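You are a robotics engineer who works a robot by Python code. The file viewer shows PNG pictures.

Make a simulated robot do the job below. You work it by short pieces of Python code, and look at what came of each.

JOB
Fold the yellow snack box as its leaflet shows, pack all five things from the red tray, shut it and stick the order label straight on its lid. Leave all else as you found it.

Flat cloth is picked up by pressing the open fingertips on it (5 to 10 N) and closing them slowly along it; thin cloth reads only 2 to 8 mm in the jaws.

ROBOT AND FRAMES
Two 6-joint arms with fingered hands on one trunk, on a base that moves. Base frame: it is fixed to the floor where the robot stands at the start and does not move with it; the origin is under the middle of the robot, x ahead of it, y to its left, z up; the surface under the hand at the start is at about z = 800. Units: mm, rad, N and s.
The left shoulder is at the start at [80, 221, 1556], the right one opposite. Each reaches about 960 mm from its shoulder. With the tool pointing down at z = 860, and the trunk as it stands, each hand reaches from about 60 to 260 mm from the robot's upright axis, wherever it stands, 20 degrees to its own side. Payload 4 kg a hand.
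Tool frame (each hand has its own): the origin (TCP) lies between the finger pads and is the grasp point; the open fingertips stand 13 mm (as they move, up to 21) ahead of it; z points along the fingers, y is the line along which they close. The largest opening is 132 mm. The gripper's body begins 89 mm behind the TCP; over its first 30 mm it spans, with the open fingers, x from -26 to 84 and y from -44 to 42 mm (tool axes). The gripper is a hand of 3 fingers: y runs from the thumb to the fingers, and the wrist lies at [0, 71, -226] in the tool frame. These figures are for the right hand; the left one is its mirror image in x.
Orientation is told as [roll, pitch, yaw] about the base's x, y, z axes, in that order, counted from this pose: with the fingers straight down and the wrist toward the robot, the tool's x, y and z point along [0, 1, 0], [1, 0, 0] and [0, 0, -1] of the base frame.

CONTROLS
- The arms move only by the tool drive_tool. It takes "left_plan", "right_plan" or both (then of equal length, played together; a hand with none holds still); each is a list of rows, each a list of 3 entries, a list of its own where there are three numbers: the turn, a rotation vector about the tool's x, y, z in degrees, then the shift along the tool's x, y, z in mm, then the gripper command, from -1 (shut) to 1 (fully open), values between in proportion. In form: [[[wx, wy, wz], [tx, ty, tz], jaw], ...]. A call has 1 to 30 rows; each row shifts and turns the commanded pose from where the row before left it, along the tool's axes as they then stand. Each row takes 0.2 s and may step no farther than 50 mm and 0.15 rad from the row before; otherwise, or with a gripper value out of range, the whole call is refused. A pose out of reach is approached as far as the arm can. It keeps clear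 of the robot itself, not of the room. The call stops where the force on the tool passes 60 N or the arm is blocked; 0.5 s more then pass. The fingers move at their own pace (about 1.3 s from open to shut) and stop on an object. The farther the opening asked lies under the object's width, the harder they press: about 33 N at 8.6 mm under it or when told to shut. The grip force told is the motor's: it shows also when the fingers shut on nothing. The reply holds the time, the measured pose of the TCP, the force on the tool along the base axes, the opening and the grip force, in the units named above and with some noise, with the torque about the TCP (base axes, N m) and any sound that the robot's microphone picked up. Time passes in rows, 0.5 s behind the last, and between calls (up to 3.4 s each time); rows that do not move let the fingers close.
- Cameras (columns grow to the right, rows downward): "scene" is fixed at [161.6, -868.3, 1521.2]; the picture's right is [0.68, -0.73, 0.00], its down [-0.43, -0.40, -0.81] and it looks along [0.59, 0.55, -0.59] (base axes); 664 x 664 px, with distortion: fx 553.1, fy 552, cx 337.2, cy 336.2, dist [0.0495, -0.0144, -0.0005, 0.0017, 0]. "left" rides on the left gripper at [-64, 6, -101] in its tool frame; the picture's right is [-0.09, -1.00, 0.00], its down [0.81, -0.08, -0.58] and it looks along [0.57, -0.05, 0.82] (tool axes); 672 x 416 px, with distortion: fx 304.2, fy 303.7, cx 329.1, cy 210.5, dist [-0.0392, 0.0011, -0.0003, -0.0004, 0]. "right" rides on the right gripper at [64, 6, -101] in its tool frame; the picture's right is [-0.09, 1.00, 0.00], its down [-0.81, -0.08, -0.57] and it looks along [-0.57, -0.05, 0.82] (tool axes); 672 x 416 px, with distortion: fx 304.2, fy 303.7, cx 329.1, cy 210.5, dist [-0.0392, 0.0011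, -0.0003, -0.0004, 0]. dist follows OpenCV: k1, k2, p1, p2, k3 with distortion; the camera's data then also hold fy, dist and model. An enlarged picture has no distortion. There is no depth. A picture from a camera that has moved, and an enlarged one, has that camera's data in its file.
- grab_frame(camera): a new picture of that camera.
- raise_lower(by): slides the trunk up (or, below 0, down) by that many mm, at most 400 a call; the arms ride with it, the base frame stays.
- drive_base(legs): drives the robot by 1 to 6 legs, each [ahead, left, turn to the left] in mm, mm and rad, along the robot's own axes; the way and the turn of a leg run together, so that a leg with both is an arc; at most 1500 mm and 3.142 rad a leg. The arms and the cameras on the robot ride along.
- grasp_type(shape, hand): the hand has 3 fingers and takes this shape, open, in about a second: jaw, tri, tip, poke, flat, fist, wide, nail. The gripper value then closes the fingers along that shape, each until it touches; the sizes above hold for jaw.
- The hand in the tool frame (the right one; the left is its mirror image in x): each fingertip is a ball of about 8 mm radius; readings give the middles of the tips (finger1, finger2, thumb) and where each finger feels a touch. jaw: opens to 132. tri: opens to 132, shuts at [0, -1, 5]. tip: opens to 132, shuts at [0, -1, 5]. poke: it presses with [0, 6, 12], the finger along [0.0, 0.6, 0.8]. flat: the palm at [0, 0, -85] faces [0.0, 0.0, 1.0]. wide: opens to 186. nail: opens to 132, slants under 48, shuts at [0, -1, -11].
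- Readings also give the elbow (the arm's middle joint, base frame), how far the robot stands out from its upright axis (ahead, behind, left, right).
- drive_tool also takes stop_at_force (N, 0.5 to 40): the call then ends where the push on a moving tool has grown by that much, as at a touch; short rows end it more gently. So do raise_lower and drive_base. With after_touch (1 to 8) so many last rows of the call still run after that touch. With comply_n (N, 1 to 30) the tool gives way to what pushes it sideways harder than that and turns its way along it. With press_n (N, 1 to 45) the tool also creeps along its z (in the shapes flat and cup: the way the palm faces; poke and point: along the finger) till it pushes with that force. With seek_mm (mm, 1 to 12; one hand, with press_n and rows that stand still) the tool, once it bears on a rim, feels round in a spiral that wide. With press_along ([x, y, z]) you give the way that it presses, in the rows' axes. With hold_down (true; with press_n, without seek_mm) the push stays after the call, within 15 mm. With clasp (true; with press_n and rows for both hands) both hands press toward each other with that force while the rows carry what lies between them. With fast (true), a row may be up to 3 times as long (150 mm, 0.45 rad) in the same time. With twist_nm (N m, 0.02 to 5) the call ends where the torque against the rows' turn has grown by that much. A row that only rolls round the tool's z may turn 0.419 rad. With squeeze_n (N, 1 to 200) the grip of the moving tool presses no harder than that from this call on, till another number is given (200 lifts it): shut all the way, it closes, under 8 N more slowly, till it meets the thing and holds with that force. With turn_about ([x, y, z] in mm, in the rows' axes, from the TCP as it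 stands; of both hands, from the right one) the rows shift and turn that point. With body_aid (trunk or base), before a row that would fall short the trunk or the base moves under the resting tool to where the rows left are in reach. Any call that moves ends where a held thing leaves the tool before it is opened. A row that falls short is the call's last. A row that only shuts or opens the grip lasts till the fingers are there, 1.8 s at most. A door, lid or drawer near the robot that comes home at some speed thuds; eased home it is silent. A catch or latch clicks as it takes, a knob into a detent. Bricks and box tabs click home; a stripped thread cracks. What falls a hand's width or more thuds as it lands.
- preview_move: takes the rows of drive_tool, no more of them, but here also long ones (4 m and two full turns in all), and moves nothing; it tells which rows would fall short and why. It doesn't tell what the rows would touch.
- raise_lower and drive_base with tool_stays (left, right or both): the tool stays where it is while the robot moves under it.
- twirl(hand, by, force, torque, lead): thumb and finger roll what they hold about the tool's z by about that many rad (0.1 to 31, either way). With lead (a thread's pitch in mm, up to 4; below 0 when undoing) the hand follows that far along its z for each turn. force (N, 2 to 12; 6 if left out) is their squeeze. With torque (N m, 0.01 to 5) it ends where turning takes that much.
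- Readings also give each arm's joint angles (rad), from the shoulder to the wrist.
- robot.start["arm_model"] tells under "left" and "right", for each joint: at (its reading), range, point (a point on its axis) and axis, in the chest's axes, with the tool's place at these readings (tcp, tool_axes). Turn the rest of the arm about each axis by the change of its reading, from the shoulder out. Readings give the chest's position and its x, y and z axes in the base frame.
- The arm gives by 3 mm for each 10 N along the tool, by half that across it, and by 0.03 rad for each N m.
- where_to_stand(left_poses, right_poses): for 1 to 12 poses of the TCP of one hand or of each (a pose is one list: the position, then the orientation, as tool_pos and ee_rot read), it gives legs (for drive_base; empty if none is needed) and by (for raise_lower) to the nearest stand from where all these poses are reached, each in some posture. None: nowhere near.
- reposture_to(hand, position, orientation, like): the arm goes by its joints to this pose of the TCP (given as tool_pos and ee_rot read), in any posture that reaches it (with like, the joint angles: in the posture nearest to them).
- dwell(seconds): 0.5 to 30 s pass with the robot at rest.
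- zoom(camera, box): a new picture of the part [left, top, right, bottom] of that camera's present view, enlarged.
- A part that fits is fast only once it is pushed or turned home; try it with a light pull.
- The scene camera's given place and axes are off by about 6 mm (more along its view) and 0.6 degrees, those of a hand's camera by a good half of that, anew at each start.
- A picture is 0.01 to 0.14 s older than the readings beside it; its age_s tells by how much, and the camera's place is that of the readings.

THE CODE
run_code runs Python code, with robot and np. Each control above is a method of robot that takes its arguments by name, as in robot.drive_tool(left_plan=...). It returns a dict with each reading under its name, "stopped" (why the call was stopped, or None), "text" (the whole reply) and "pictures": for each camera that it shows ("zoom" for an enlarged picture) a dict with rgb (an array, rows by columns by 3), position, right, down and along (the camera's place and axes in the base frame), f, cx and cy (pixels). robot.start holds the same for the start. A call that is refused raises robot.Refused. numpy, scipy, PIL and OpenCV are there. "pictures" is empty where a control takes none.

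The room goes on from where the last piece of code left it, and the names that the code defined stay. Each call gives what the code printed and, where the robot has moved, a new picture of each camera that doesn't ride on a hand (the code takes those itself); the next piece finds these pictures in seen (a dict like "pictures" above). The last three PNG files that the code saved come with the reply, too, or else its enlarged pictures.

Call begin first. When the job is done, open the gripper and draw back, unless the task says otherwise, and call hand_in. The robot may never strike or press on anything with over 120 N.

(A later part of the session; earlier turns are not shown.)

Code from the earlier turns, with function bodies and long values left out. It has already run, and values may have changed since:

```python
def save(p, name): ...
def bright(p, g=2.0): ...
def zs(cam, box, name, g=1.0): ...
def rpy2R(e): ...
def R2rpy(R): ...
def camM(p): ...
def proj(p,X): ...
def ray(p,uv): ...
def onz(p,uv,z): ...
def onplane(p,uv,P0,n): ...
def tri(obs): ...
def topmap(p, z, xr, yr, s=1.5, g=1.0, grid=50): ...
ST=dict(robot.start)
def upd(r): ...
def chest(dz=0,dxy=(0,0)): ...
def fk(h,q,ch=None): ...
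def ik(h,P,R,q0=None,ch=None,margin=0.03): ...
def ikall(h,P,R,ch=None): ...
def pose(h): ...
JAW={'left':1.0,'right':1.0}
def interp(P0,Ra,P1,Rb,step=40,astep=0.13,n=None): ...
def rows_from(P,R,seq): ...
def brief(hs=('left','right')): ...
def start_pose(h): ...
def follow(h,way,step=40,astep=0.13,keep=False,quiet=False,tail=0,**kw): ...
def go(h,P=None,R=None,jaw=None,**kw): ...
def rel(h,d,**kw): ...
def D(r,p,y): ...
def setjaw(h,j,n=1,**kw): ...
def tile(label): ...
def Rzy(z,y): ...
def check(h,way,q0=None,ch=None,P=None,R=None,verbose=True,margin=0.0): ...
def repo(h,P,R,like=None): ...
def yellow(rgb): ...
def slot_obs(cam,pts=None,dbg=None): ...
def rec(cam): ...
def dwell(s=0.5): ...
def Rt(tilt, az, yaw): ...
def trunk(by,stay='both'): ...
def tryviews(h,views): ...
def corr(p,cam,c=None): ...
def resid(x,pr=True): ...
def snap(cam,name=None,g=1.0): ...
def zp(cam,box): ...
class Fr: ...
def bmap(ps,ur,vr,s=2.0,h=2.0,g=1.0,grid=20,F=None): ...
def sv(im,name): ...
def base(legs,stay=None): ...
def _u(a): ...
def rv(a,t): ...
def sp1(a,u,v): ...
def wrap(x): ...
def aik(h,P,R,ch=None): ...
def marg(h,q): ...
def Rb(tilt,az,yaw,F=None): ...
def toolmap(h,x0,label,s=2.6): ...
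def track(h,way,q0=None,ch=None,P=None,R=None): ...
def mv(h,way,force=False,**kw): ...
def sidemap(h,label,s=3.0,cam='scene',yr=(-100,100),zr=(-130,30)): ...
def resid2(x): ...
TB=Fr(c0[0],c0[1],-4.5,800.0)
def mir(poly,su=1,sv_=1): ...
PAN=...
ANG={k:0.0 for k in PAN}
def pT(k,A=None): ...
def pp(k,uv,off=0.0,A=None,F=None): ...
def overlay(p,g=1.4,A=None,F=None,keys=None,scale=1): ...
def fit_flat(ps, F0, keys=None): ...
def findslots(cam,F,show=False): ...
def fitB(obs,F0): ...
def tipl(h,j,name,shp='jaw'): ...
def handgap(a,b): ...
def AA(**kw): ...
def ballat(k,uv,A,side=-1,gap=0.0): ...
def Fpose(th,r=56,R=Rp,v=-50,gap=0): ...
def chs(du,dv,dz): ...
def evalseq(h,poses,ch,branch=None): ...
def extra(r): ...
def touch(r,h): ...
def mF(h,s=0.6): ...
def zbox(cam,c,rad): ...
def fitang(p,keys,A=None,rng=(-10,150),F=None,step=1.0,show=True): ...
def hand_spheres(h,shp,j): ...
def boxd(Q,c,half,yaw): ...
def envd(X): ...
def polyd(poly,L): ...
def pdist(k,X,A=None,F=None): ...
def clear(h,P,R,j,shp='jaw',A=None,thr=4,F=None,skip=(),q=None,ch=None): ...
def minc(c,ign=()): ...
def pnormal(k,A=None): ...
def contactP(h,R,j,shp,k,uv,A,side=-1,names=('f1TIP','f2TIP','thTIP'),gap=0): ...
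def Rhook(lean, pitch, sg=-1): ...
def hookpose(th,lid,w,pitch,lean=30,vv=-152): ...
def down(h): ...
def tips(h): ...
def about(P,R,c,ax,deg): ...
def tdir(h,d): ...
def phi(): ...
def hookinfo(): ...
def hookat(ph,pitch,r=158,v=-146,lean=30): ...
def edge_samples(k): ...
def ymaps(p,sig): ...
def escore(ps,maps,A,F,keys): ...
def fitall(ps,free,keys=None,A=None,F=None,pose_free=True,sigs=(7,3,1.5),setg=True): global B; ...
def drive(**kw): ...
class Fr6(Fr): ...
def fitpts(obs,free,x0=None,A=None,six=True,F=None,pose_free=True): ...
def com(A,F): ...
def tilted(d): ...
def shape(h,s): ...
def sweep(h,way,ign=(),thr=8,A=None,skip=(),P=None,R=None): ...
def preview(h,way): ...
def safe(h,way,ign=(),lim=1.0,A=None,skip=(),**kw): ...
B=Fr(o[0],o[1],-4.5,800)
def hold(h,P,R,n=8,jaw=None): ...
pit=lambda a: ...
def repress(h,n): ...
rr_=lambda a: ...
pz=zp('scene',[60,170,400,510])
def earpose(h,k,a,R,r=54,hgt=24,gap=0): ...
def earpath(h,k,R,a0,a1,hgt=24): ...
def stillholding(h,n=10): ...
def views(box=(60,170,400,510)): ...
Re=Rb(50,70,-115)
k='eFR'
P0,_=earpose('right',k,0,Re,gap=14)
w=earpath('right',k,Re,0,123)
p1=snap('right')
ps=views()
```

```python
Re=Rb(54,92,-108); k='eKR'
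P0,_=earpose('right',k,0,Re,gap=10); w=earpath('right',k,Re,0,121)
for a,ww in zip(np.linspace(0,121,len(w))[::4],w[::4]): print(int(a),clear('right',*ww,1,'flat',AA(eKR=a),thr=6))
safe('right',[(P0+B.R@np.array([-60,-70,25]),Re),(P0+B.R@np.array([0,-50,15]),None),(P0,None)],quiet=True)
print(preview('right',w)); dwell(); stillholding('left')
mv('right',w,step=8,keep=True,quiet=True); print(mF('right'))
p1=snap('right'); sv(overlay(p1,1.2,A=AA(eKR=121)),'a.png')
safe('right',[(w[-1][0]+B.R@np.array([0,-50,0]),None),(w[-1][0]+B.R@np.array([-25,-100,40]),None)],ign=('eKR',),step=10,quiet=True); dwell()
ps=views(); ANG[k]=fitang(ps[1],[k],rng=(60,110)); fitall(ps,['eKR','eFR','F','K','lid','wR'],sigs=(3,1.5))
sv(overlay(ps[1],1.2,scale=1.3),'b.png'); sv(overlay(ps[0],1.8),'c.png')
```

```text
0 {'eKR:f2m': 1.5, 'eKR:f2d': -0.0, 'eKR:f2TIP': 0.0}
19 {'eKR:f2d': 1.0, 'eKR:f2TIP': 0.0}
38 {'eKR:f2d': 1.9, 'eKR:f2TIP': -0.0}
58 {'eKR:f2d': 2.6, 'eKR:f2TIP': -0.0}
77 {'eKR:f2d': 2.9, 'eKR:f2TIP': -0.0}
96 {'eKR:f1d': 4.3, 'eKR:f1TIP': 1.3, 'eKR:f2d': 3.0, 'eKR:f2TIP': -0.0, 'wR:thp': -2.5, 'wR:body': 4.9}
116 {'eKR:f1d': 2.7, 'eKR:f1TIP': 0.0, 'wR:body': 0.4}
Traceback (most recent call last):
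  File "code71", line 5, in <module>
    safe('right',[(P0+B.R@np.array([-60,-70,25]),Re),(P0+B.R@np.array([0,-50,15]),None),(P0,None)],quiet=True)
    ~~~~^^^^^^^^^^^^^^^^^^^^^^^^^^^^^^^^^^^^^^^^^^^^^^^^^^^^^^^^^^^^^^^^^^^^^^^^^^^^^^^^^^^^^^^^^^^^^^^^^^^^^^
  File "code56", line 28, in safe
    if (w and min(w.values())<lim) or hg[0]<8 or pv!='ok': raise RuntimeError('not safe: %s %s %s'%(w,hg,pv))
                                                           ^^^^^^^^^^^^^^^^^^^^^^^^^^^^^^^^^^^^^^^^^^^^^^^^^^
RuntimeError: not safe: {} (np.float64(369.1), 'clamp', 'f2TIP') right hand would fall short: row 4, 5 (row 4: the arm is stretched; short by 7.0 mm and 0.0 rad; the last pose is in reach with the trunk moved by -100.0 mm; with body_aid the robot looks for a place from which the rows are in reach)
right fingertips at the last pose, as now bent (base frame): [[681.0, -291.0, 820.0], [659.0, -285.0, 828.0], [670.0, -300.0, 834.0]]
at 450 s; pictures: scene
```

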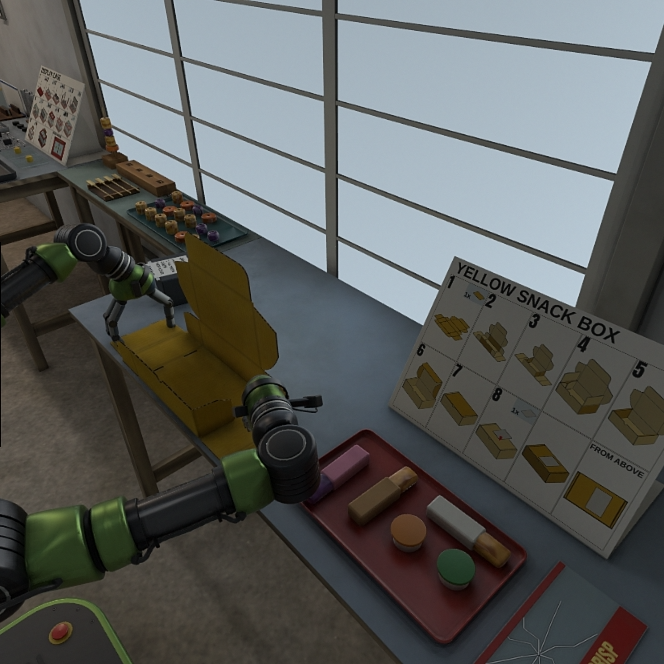

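```python
repress('left',8); base([[50,0,0]],stay='both'); repress('left',30)
ps=views(); fitall(ps,['eFR'],sigs=(3,1.5))
def earpath2(h,k,Rf,a0,a1,hgt=24):
    return [earpose(h,k,a,Rf(a),r=np.interp(a,[0,80,100],[54,54,40]),hgt=hgt) for a in np.linspace(a0,a1,int(abs(a1-a0)/5)+2)]
Rf=lambda a:Rb(55,np.interp(a,[25,75],[92,76]),np.interp(a,[25,75],[-108,-112]))
P0,Re=earpose('right',k,0,Rf(0),gap=10); w=earpath2('right',k,Rf,0,121)
for a,ww in zip(np.linspace(0,121,len(w))[::3],w[::3]): print(int(a),clear('right',*ww,1,'flat',AA(eKR=a),thr=6))
safe('right',[(P0+B.R@np.array([-60,-70,25]),Re),(P0+B.R@np.array([0,-50,15]),None),(P0,None)],quiet=True)
assert preview('right',w)=='ok'; dwell(); stillholding('left')
mv('right',w,step=8,keep=True,quiet=True); print(mF('right'))
p1=snap('right'); sv(overlay(p1,1.2,A=AA(eKR=121)),'a.png')
safe('right',[(w[-1][0]+B.R@np.array([-5,-50,0]),None),(w[-1][0]+B.R@np.array([-25,-100,40]),None)],ign=('eKR',),step=10,quiet=True); dwell()
ps=views(); ANG[k]=fitang(ps[1],[k],rng=(60,110)); fitall(ps,['eKR','eFR','F','K','lid','wR'],sigs=(3,1.5))
sv(overlay(ps[1],1.2,scale=1.3),'b.png'); sv(overlay(ps[0],1.8),'c.png')
```

```text
hold left [0.2, -0.6, 4.2] left_touch: [[-15.9, 62.0, 14.1], -, -]
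Traceback (most recent call last):
  File "code72", line 2, in <module>
    repress('left',8); base([[50,0,0]],stay='both'); repress('left',30)
    ~~~~~~~^^^^^^^^^^
  File "code64", line 4, in repress
    if ST[h+'_force'][2]<0.6*n: raise RuntimeError('not holding')
                                ^^^^^^^^^^^^^^^^^^^^^^^^^^^^^^^^^
RuntimeError: not holding
at 452 s; pictures: scene
```

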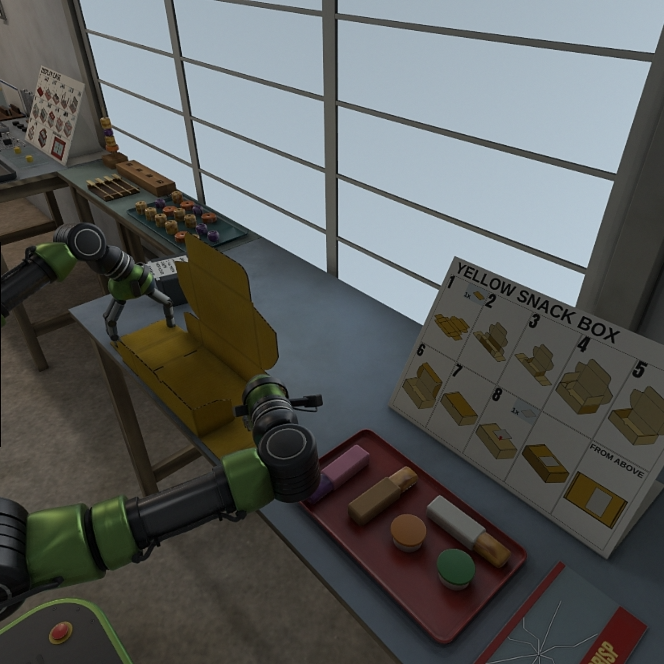

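```python
base([[50,0,0]],stay='both'); repress('left',30)
ps=views(); fitall(ps,['eFR'],sigs=(3,1.5))
def earpath2(h,k,Rf,a0,a1,hgt=24):
    return [earpose(h,k,a,Rf(a),r=np.interp(a,[0,80,100],[54,54,40]),hgt=hgt) for a in np.linspace(a0,a1,int(abs(a1-a0)/5)+2)]
Rf=lambda a:Rb(55,np.interp(a,[25,75],[92,76]),np.interp(a,[25,75],[-108,-112]))
P0,Re=earpose('right',k,0,Rf(0),gap=10); w=earpath2('right',k,Rf,0,121)
for a,ww in zip(np.linspace(0,121,len(w))[::3],w[::3]): print(int(a),clear('right',*ww,1,'flat',AA(eKR=a),thr=6))
safe('right',[(P0+B.R@np.array([-60,-70,25]),Re),(P0+B.R@np.array([0,-50,15]),None),(P0,None)],quiet=True)
assert preview('right',w)=='ok'; dwell(); stillholding('left')
mv('right',w,step=8,keep=True,quiet=True); print(mF('right'))
p1=snap('right'); sv(overlay(p1,1.2,A=AA(eKR=121)),'a.png')
safe('right',[(w[-1][0]+B.R@np.array([-5,-50,0]),None),(w[-1][0]+B.R@np.array([-25,-100,40]),None)],ign=('eKR',),step=10,quiet=True); dwell()
ps=views(); ANG[k]=fitang(ps[1],[k],rng=(60,110)); fitall(ps,['eKR','eFR','F','K','lid','wR'],sigs=(3,1.5))
sv(overlay(ps[1],1.2,scale=1.3),'b.png'); sv(overlay(ps[0],1.8),'c.png')
```

```text
base [78.2, -113.4, -0.078] chest [83.6, -113.7, 1367.8] None
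hold left [-3.7, -1.9, 28.9] left_touch: [[-15.8, 63.7, 12.9], -, [-5.4, -63.9, 13.1]]
fit Fr(577.2,-112.2,-4.20) [-64.91  12.8 ] {'eFR': 87.0} score 421
0 {'eKR:f2m': 1.7, 'eKR:f2d': -0.0, 'eKR:f2TIP': 0.0}
14 {'eKR:f2d': 0.8, 'eKR:f2TIP': 0.0}
29 {'eKR:f2d': 1.4, 'eKR:f2TIP': -0.0}
43 {'eKR:f2d': 1.9, 'eKR:f2TIP': -0.0}
58 {'eKR:f2d': 2.3, 'eKR:f2TIP': 0.0}
72 {'eKR:f2d': 2.6, 'eKR:f2TIP': -0.0}
87 {'eKR:f2d': 2.9, 'eKR:f2TIP': -0.0}
101 {'eKR:f1d': 5.9, 'eKR:f1TIP': 2.9, 'eKR:f2d': 3.1, 'eKR:f2TIP': -0.0}
116 {'eFR:f2m': 3.4, 'eFR:f2d': 5.5, 'eKR:f1d': 3.0, 'eKR:f1TIP': -0.0, 'eKR:f2TIP': 3.1}
(array([ 0.34, -1.05, -0.6 ]), '')
  angle eKR 79.0 score 48 vs median 23
fit Fr(577.6,-109.6,-4.32) [-64.74  15.45] {'eKR': 75.4, 'eFR': 87.0, 'F': 89.4, 'K': 89.1, 'lid': 1.6, 'wR': 1.4} score 458
at 470 s; pictures: scene, a.png, b.png, c.png
```

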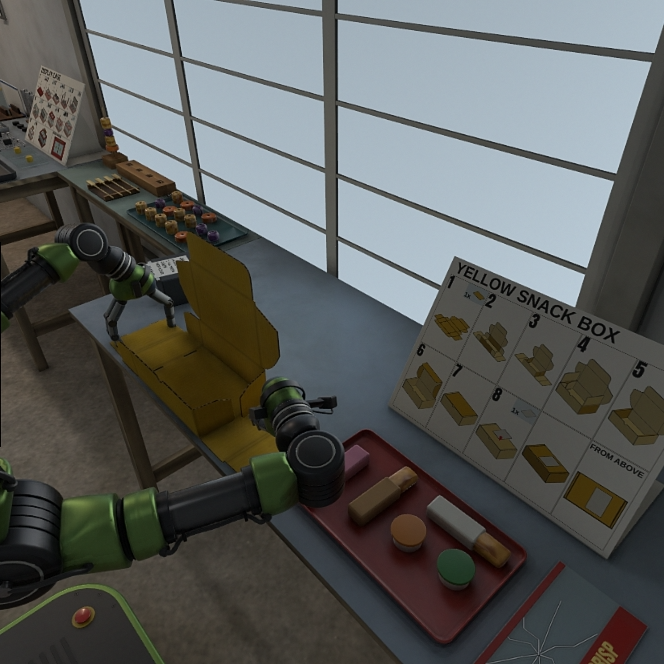

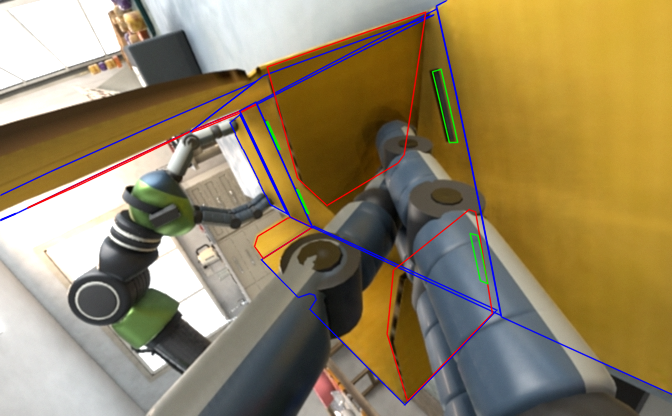

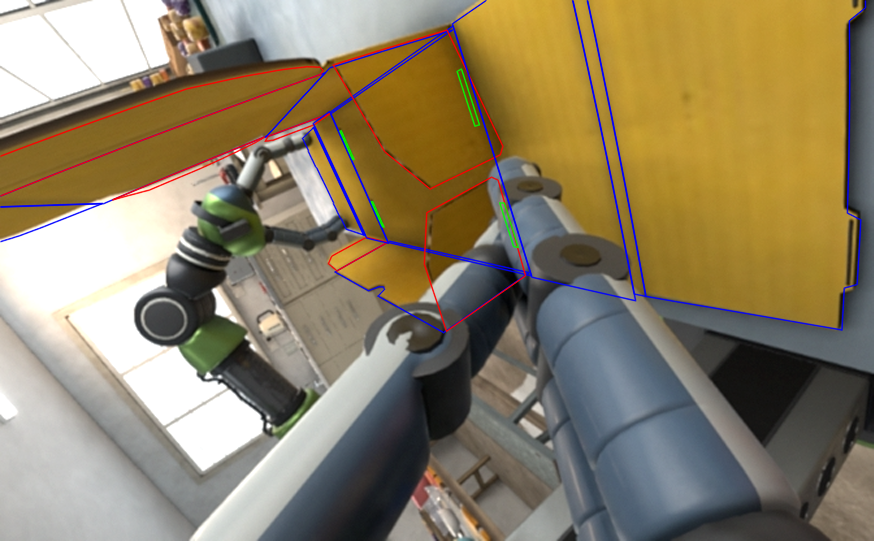

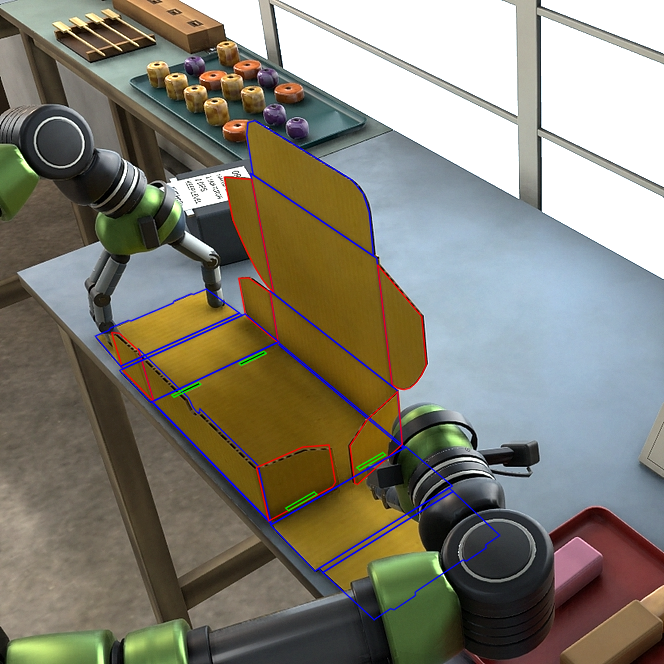

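```python
P0,Re=earpose('right',k,76,Rf(76),gap=10); w=earpath2('right',k,Rf,76,132)
print(clear('right',*w[-1],1,'flat',AA(eKR=132),thr=6))
safe('right',[(P0,Re)],quiet=True); dwell(); stillholding('left')
mv('right',w,step=8,keep=True,quiet=True); print(mF('right'))
safe('right',[(w[-1][0]+B.R@np.array([-5,-55,0]),None),(w[-1][0]+B.R@np.array([-25,-110,40]),None)],ign=('eKR','eFR'),step=10,quiet=True); dwell()
ps=views(); ANG[k]=fitang(ps[1],[k],rng=(60,110)); fitall(ps,['eKR','eFR','F','K','lid','wR'],sigs=(3,1.5))
sv(overlay(ps[1],1.2,scale=1.3),'b.png'); sv(overlay(ps[0],1.8),'c.png')
```

```text
{'eFR:f2m': 4.6, 'eKR:f1d': 2.7, 'eKR:f1TIP': -0.0}
(array([-0.92, -1.02, -0.14]), '')
  angle eKR 93.0 score 56 vs median 25
fit Fr(577.8,-111.5,-4.14) [-64.41  13.59] {'eKR': 91.0, 'eFR': 83.2, 'F': 89.2, 'K': 88.2, 'lid': 1.6, 'wR': 2.8} score 450
at 480 s; pictures: scene, b.png, c.png
```

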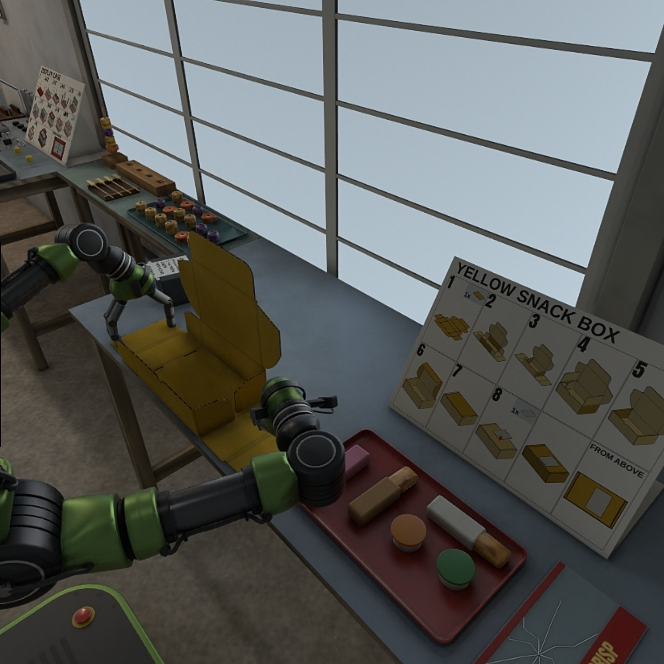

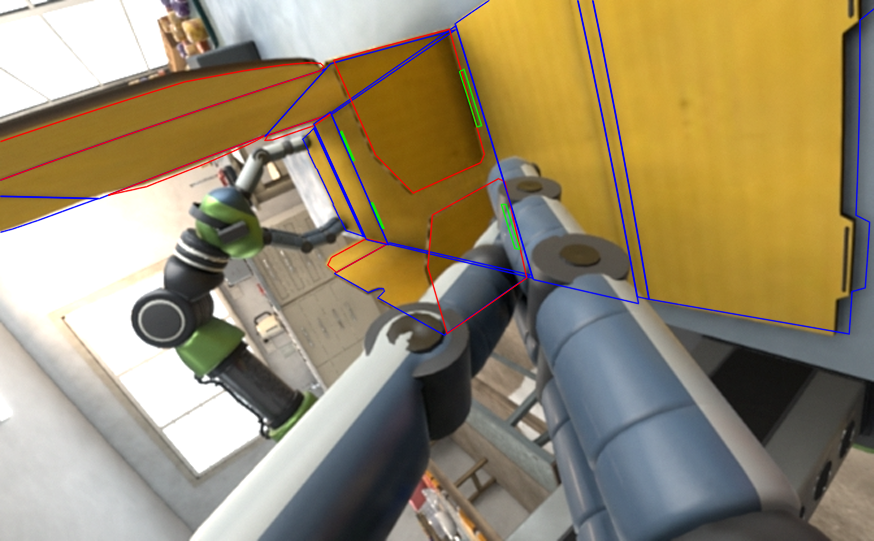

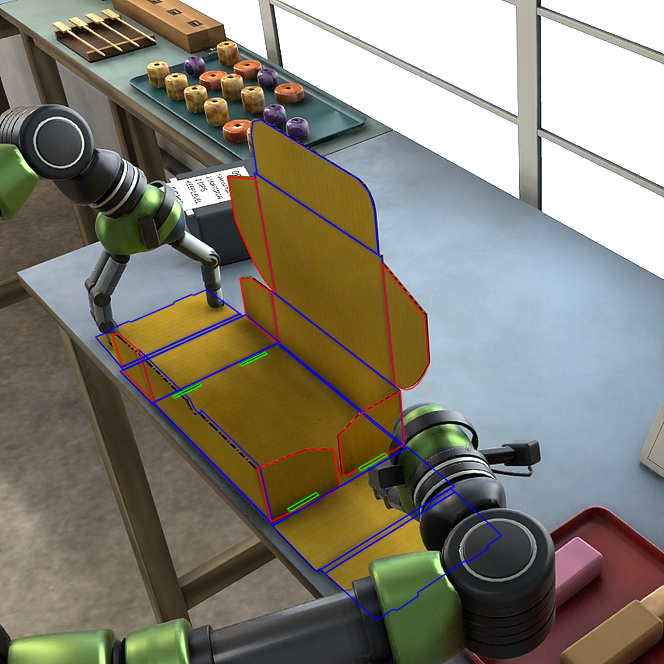

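```python
ANG.update(eKR=90,eFR=87)
for k in('eFL','eKL'):
  res=[]
  for tilt in(35,45,55):
    for az in(-60,-75,-85,-92):
      for yaw in(130,110,90):
        R=Rb(tilt,az,yaw); worst=(99,''); ok=True; mm=9
        for a in((0,20,40) if k=='eKL' else (0,40,80,125)):
            P,_=earpose('left',k,a,R); qs=[q for q in aik('left',P,R) if q[5]<0]
            if not qs or marg('left',qs[0])<0.1: ok=False;break
            mm=min(mm,marg('left',qs[0])); cc=clear('left',P,R,1,'flat',AA(**{k:a}),thr=40,q=qs[0])
            c=minc(cc,ign=('TIP','f1d','f2d','f1m','f2m')); worst=min(worst,(c[0],c[1]+str(a)))
        if ok: res.append((worst,tilt,az,yaw,round(float(mm),2)))
  res.sort(reverse=True); print(k); [print('  ',r_) for r_ in res[:6]]
```

```text
eFL
   ((14.9, 'eFL:thd80'), 55, -60, 110, 0.16)
   ((14.8, 'eFL:thd40'), 55, -60, 130, 0.38)
   ((14.2, 'eFL:thd0'), 55, -75, 110, 0.1)
   ((12.2, 'eFL:thd80'), 45, -60, 110, 0.23)
   ((12.1, 'eFL:thd80'), 45, -75, 110, 0.17)
   ((12.0, 'eFL:thd40'), 45, -60, 130, 0.46)
eKL
   ((12.7, 'eKL:thd0'), 45, -92, 110, 0.28)
   ((11.7, 'eKL:thd0'), 35, -92, 130, 0.52)
   ((11.0, 'eKL:thd0'), 45, -85, 110, 0.31)
   ((10.5, 'eKL:thd0'), 35, -85, 130, 0.55)
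   ((8.7, 'eKL:thd0'), 45, -85, 90, 0.1)
   ((8.6, 'eKL:thd0'), 35, -75, 130, 0.6)
at 480 s; pictures: none, as the robot has not moved
```

```python
rel('left',[0,0,20],quiet=True); safe('left',[(B.w([-30,250,130]),Rb(20,-60,130))],quiet=True)
safe('right',[(B.w([-10,-235,110]),Rb(10,90,-130))],quiet=True); shape('right','jaw')
base([[-20,70,0]],stay='both')
Pr=B.w([2,-230,18]); Rr=Rb(4,90,-155)
safe('right',[(Pr+[0,0,60],Rr,0.45),(Pr+[0,0,14],None)],quiet=True)
hold('right',Pr,Rr,n=26)
shape('left','jaw'); shape('left','flat')
k='eFL'; Re=Rb(50,-62,122)
P0,_=earpose('left',k,0,Re,gap=14); w=earpath('left',k,Re,0,125)
safe('left',[(P0+[0,0,100]+B.R[:,1]*20,Re),(P0,None)],quiet=True); dwell()
ps=views(); fitall(ps,['eFL','F','K'],sigs=(3,1.5)); sv(overlay(ps[2],1.2),'a.png'); sv(overlay(ps[1],1.2),'b.png')
print(preview('left',w))
```

```text
base [61.1, -44.6, -0.08] chest [68.5, -43.0, 1368.3] None
  STOP stopped in row 5 (right hand): the force on the tool changed by as much as was asked; the commanded pose now lies on the row's line, as far along as the tool got
hold right [0.1, 2.7, 25.5] [[-44.0, -264.0, 11.0], [-54.0, -242.0, 12.0], [56.0, -205.0, 11.0]] right_touch: [[9.9, 61.2, 13.4], [-7.3, 60.0, 14.4], -]
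fit Fr(578.2,-109.0,-4.08) [-64.22  16.05] {'eFL': 0.0, 'F': 85.1, 'K': 88.2} score 452
ok
at 500 s; pictures: scene, a.png, b.png
```

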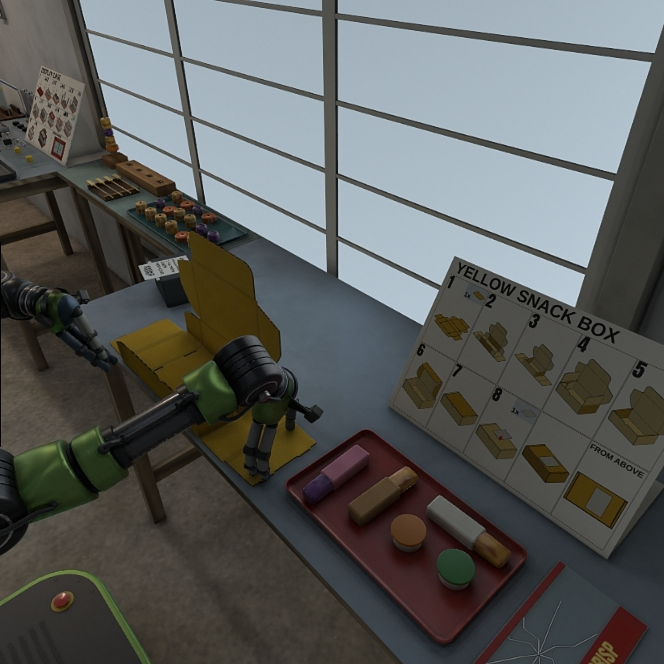

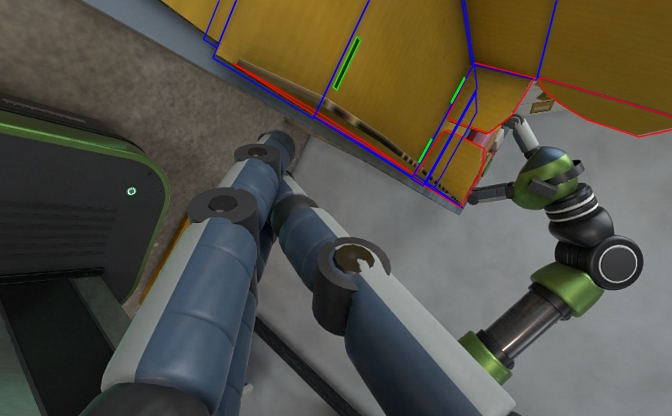

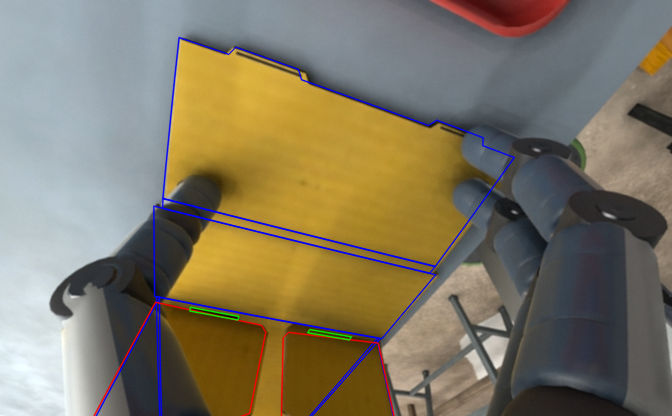

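```python
ANG['F']=89.5; w=earpath('left',k,Re,0,125); stillholding('right')
mv('left',w,step=8,keep=True,quiet=True); print(mF('left'))
sv(overlay(snap('left'),1.2,A=AA(eFL=125)),'a.png')
safe('left',[(w[-1][0]+B.R@np.array([5,55,0]),None),(w[-1][0]+B.R@np.array([15,105,40]),None)],ign=('eFL',),step=10,quiet=True); dwell()
ps=views(); ANG[k]=fitang(ps[2],[k],rng=(60,110)); fitall(ps,['eFL','eKL','K'],sigs=(3,1.5))
sv(overlay(ps[2],1.2,scale=1.3),'b.png')
k='eKL'; Rf=lambda a:Rb(np.interp(a,[20,75],[46,54]),np.interp(a,[25,75],[-92,-76]),np.interp(a,[25,75],[110,114]))
P0,Re=earpose('left',k,0,Rf(0),gap=10); w=earpath2('left',k,Rf,0,127)
for a,ww in zip(np.linspace(0,127,len(w))[::3],w[::3]): print(int(a),{k_:v for k_,v in clear('left',*ww,1,'flat',AA(eKL=a),thr=14).items() if not k_.startswith('eKL')})
print(clear('left',P0,Re,1,'flat',thr=20),preview('left',[(P0,Re)]+w))
```

```text
(array([ 0.13, -0.07,  0.29]), '')
  angle eFL 75.0 score 37 vs median 26
fit Fr(571.4,-115.4,-6.48) [-70.45   9.17] {'eFL': 68.7, 'eKL': 1.3, 'K': 78.7} score 133
0 {'table:f1d': 10.7, 'table:f1TIP': 8.5}
14 {'table:f1d': 13.4, 'table:f1TIP': 11.2}
29 {'SL:f1TIP': 13.2}
43 {}
58 {}
73 {}
87 {}
102 {'K:f1d': 13.6, 'K:f1TIP': 11.2}
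117 {'eFL:f2p': 12.3, 'eFL:f2m': 9.6}
{'table:f1d': 8.8, 'table:f1TIP': 6.6, 'table:f2d': 15.2, 'table:f2TIP': 13.0, 'block:cam': 13.4, 'eKL:f2m': 7.9, 'eKL:f2d': 8.9, 'eKL:f2TIP': 11.3} ok
at 512 s; pictures: scene, a.png, b.png
```

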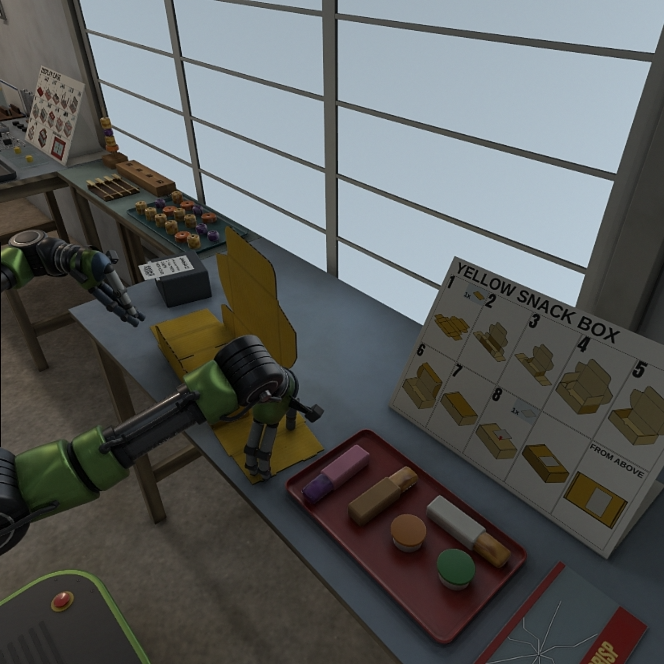

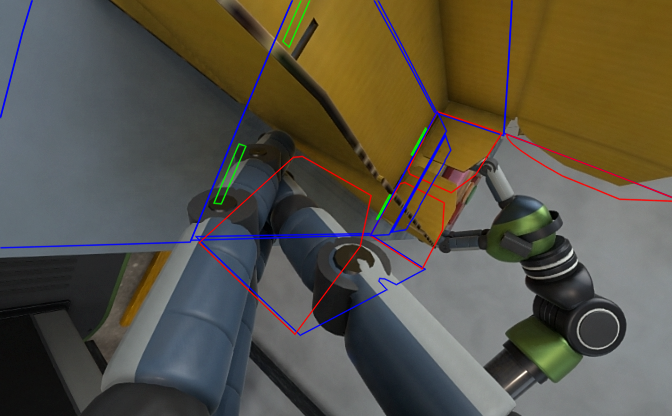

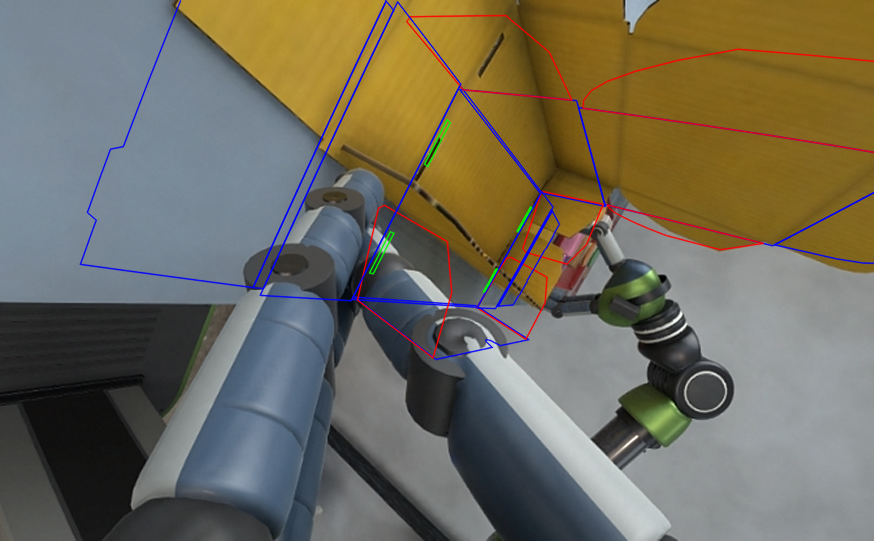

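```python
print(ST['right_force'],ST['right_wrist_torque'],touch(ST,'right'))
c=Fr(578.2,-109.0,-4.08,800).w([-49,-253,0]); o=about(np.array([578.2,-109.0,800]),np.eye(3),c,[0,0,1],-12)[0]; B=Fr(o[0],o[1],-16,800)
ANG.update(F=89.5,K=88.5,eFL=3,eKL=0)
rel('right',[0,0,25],quiet=True); rel('right',TB.R@np.array([-60,-40,110]),quiet=True); dwell()
ps=views(); fitall(ps,['eFL','K','lid'],sigs=(12,6,3,1.5)); sv(overlay(ps[0],1.8,scale=1.3),'a.png'); sv(overlay(ps[2],1.2),'b.png')
print(TB.b(pp('IL',PAN['IL'][3])).round(0)[[0,1,10,11]])
```

```text
[0.0, 1.1, 27.1] [-0.77, 1.4, -0.04] right_touch: [[9.6, 59.6, 13.5], -, -]
fit Fr(624.0,-123.3,-13.96) [-17.42   5.46] {'eFL': -1.5, 'K': 86.7, 'lid': 3.8} score 477
[[-56. 209.   1.]
 [-41. 278.   1.]
 [ 94. 256.   1.]
 [ 86. 185.   1.]]
at 515 s; pictures: scene, a.png, b.png
```

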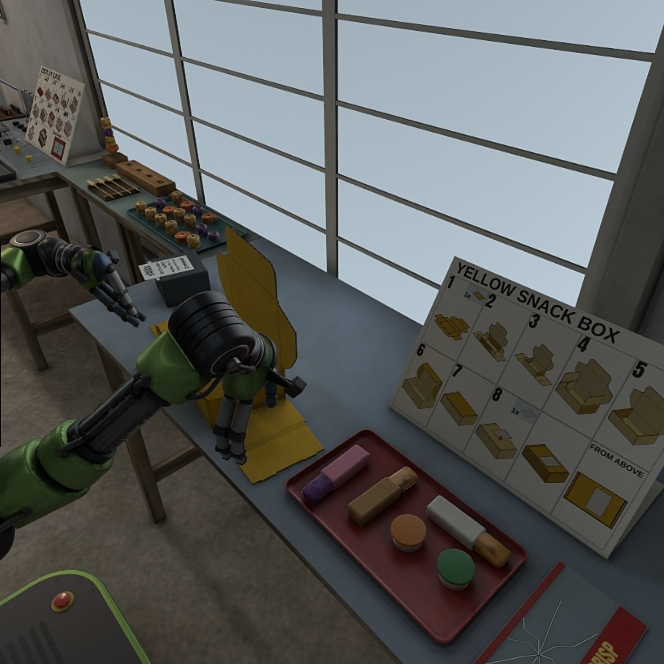

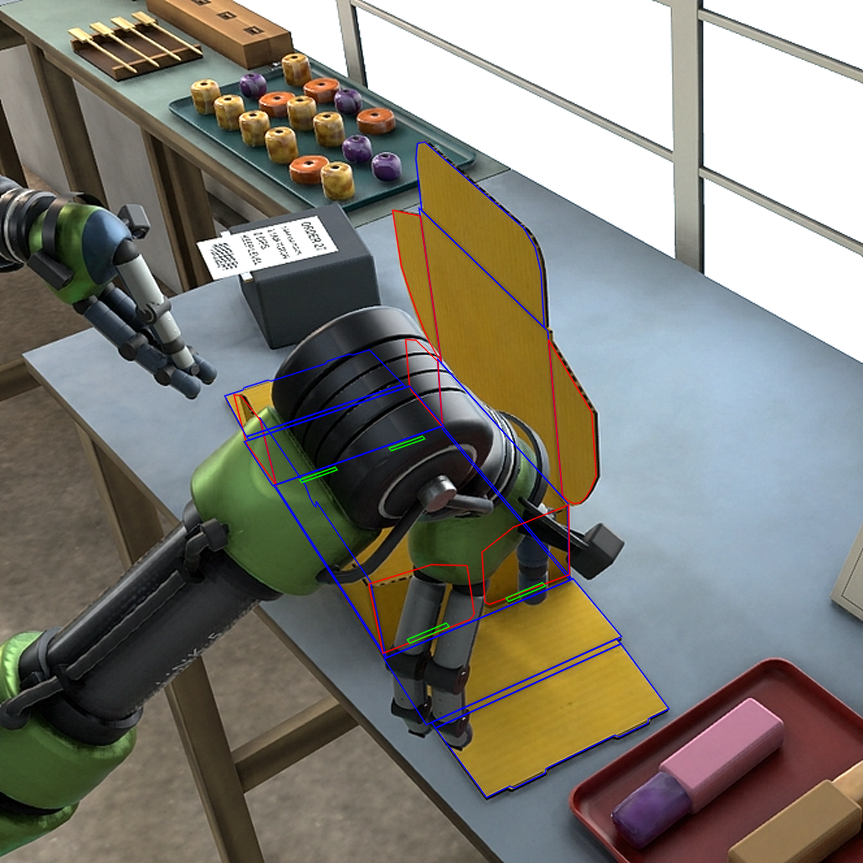

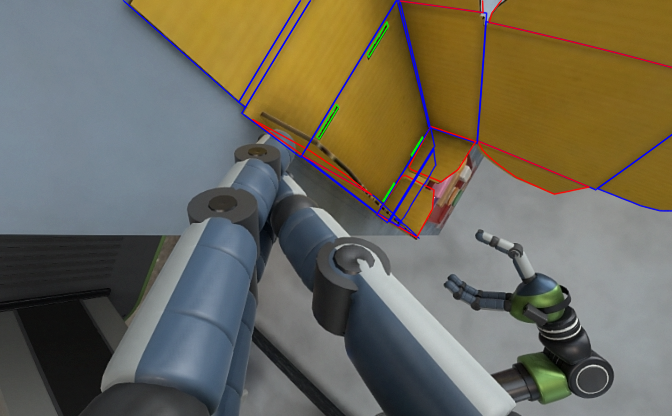

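```python
ANG.update(eFL=0,K=88,lid=2,F=89.5)
Rs=TB.R@Rt(3,180,-84.7); S,N=hand_spheres('right','jaw',0.6); Z=S[:,:3]@Rs.T; mid=(Z[N.index('thTIP')]+Z[N.index('f2TIP')])/2
print(TB.R.T@Z[N.index('thTIP')],TB.R.T@Z[N.index('f2TIP')],TB.R.T@Z[N.index('f1TIP')])
P1=B.w([-46,0,17])-mid
safe('left',[(TB.w([-120,300,140]),None)],quiet=True)
safe('right',[(TB.w([-110,-150,150]),Rb(10,0,-110),0.6),(P1+[0,0,110]-B.R[:,0]*20,Rs),(P1+[0,0,80],None),(P1,None)],step=20,quiet=True)
Pend=TB.w([-103-65.5,10,17])-mid
w=[(Pend,None)]; assert preview('right',w)=='ok'
mv('right',w,step=6); print(touch(ST,'right'))
o=TB.w([-103,10,0]); B=Fr(o[0],o[1],-4.5,800)
rel('right',TB.R@np.array([25,0,10]),step=8,quiet=True); dwell()
ps=views((40,170,380,510)); fitall(ps,['K','lid'],sigs=(10,5,2.5,1.5)); sv(overlay(ps[0],1.8,scale=1.2),'a.png'); sv(overlay(ps[1],1.2),'b.png')
```

```text
[-5.86 61.02 -3.7 ] [ -6.63 -61.14  -4.66] [ 17.23 -58.92  -5.91]
  R [ 478.8 -107.   822. ] [ -3.2   0.3 -89.1] F [ 0.5 -0.3  0.6] w 104.6 g 0.1 q [-0.32 -0.01  0.    1.85  0.7  -1.67  1.96]

fit Fr(537.4,-107.5,-4.24) [-104.97   14.36] {'K': 88.0, 'lid': 2.1} score 474
at 528 s; pictures: scene, a.png, b.png
```

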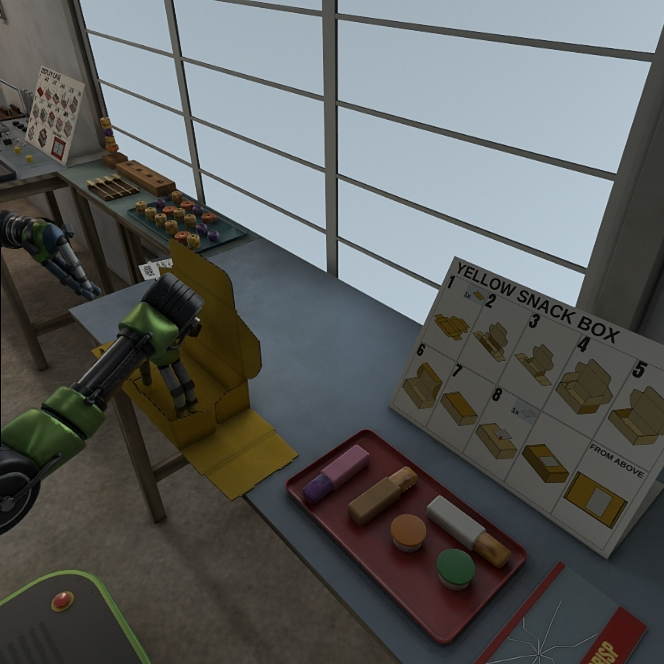

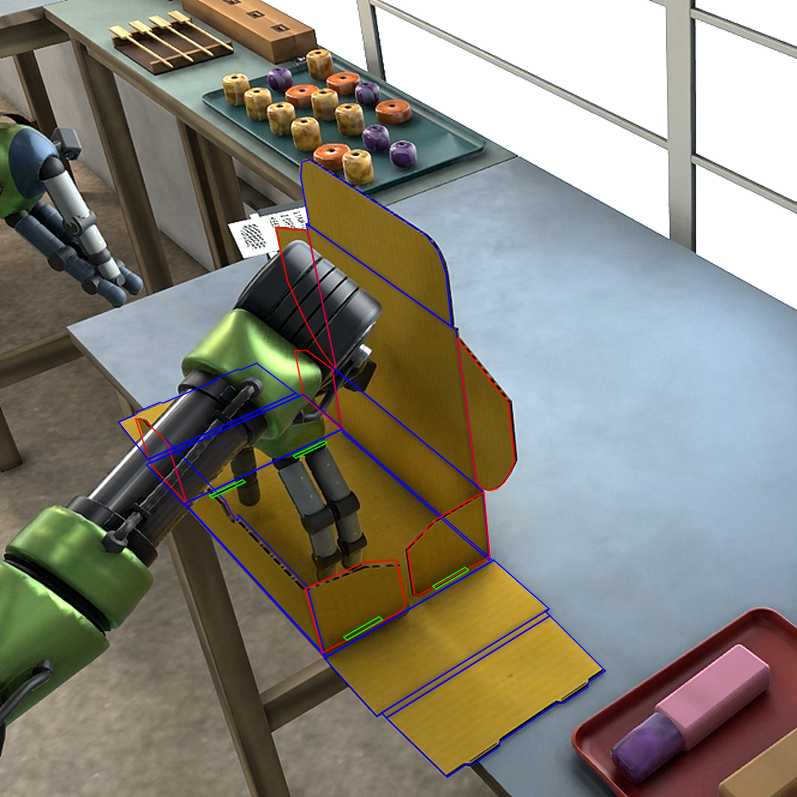

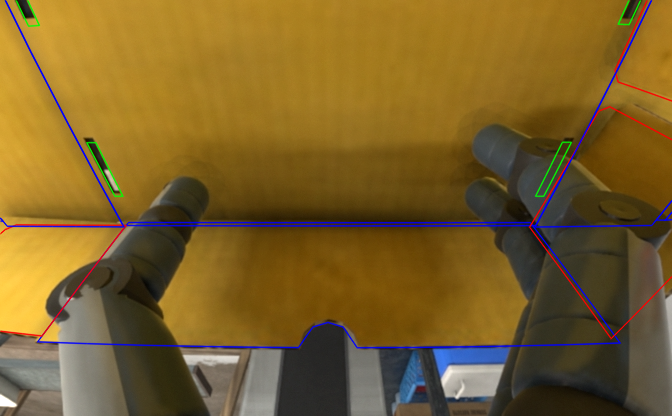

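```python
def cop(h):
    F=np.array(ST[h+'_force']); M=np.array(ST[h+'_wrist_torque'])*1000; R=pose(h)[1]; dz=-14.0
    r=np.array([(dz*F[0]-M[1])/F[2],(M[0]+dz*F[1])/F[2],dz]); return R.T@r
def hold2(h,P,R,n=24,jaw=None):
    hold(h,P,R,n=min(n,14),jaw=jaw)
    for it in range(5):
        half=ST[h+'_width']/2+8; c=cop(h)[1]/half; print('   cop %.2f'%c)
        if abs(c)<0.45: break
        P1,R1=pose(h); ang=np.clip(c*1.3,-1.3,1.3)
        R2=R1@rv([1,0,0],np.radians(-ang))
        mv(h,[(P1,R2)],press_n=12,press_along=down(h),tail=4,quiet=True)
    repress(h,n); print('   cop %.2f'%(cop(h)[1]/(ST[h+'_width']/2+8)))
Rr=B.R@rv([1,0,0],np.radians(-1.5))@Rt(8,0,-90); Pr=B.w([-10,-20,18])
safe('right',[(Pr+[0,0,14],Rr,0.5)],quiet=True)
hold2('right',Pr,Rr,n=26)
ps=views((40,170,380,510)); fitall(ps,['K','lid'],sigs=(3,1.5))
k='eFL'; Re=Rb(50,-62,122)
P0,_=earpose('left',k,0,Re,gap=14); w=earpath('left',k,Re,0,126)
print(sweep('left',[(P0+[0,0,100]+B.R[:,1]*20,Re),(P0,None)]+w,ign=('eFL',)),preview('left',[(P0+[0,0,100]+B.R[:,1]*20,Re),(P0,None)]+w))
```

```text
STOP stopped in row 6 (right hand): the force on the tool changed by as much as was asked; the commanded pose now lies on the row's line, as far along as the tool got
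hold right [-2.4, -2.5, 14.4] [[3.0, -76.0, 15.0], [-20.0, -77.0, 12.0], [-9.0, 40.0, 12.0]] right_touch: [-, [-15.7, 60.7, 12.8], [-5.6, -65.4, 13.3]]
   cop -0.29
hold right [-3.1, -3.9, 26.9] right_touch: [-, [-16.2, 62.0, 14.6], [-5.0, -65.5, 11.9]]
   cop -0.02
fit Fr(537.2,-107.7,-4.24) [-105.15   14.16] {'K': 88.0, 'lid': 2.1} score 455
({}, (np.float64(46.4), 'f2TIP', 'thm')) left hand would fall short: row 3, 4, 5, 6, 7, 8, 9 (row 3: the arm would meet the robot's body; short by 7.0 mm and 0.0 rad; another posture of the arm reaches the last pose; with body_aid the robot looks for a place from which the rows are in reach)
left fingertips at the last pose, as now bent (base frame): [[529.0, 2.0, 824.0], [507.0, -7.0, 824.0], [514.0, 8.0, 835.0]]
at 535 s; pictures: scene, 749_zoom.png
```

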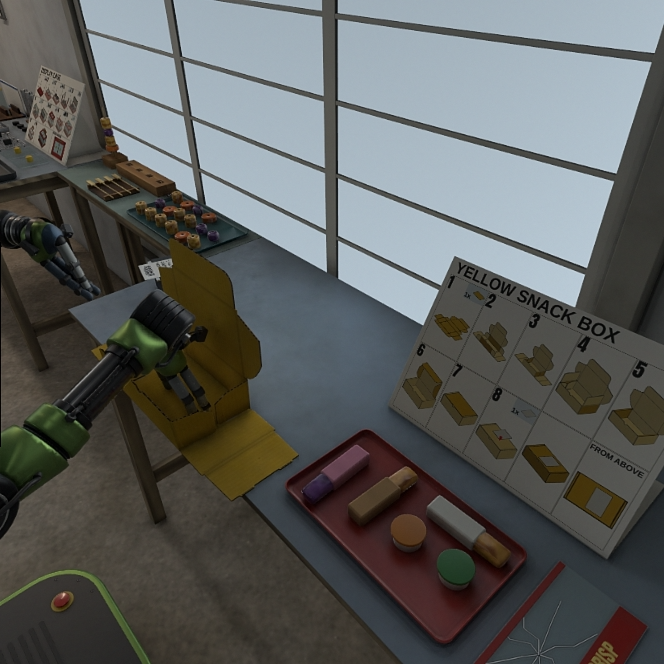

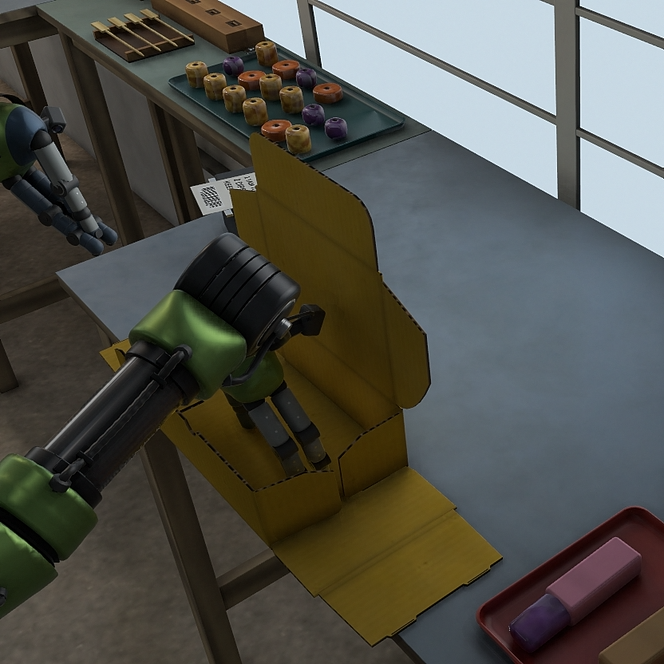

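```python
def rebase(h,legs=None,dz=None,n=26):
    setjaw(h,JAW[h],n=6,press_n=10,hold_down=True,press_along=down(h))
    if legs: base(legs,stay='both')
    if dz: trunk(dz)
    repress(h,n); print('   cop %.2f'%(cop(h)[1]/(ST[h+'_width']/2+8)))
rebase('right',[[-90,0,0]])
ps=views((40,170,380,510)); fitall(ps,['K','lid'],sigs=(3,1.5))
P0,_=earpose('left',k,0,Re,gap=14); w=earpath('left',k,Re,0,126)
safe('left',[(P0+[0,0,100]+B.R[:,1]*20,Re),(P0,None)],quiet=True); assert preview('left',w)=='ok'; dwell(); stillholding('right')
mv('left',w,step=8,keep=True,quiet=True); print(mF('left'))
sv(overlay(snap('left'),1.2,A=AA(eFL=126)),'a.png')
safe('left',[(w[-1][0]+B.R@np.array([5,55,0]),None),(w[-1][0]+B.R@np.array([15,105,40]),None)],ign=('eFL',),step=10,quiet=True); dwell()
ps=views((40,170,380,510)); ANG[k]=fitang(ps[2],[k],rng=(60,110)); fitall(ps,['eFL','eKL','K'],sigs=(3,1.5))
sv(overlay(ps[2],1.2,scale=1.3),'b.png')
```

```text
base [-24.0, -33.9, -0.076] chest [-21.6, -36.7, 1368.5] None
hold right [-8.1, -2.2, 24.9] right_touch: [-, [-16.0, 60.9, 12.8], [-4.8, -61.5, 12.1]]
   cop -0.28
fit Fr(537.4,-107.3,-4.24) [-104.99   14.55] {'K': 88.0, 'lid': 2.1} score 448
(array([ 0.44,  1.94, -0.39]), '')
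  angle eFL 87.0 score 51 vs median 32
fit Fr(537.8,-107.2,-4.24) [-104.63   14.76] {'eFL': 92.6, 'eKL': -0.0, 'K': 88.0} score 373
at 555 s; pictures: scene, a.png, b.png
```

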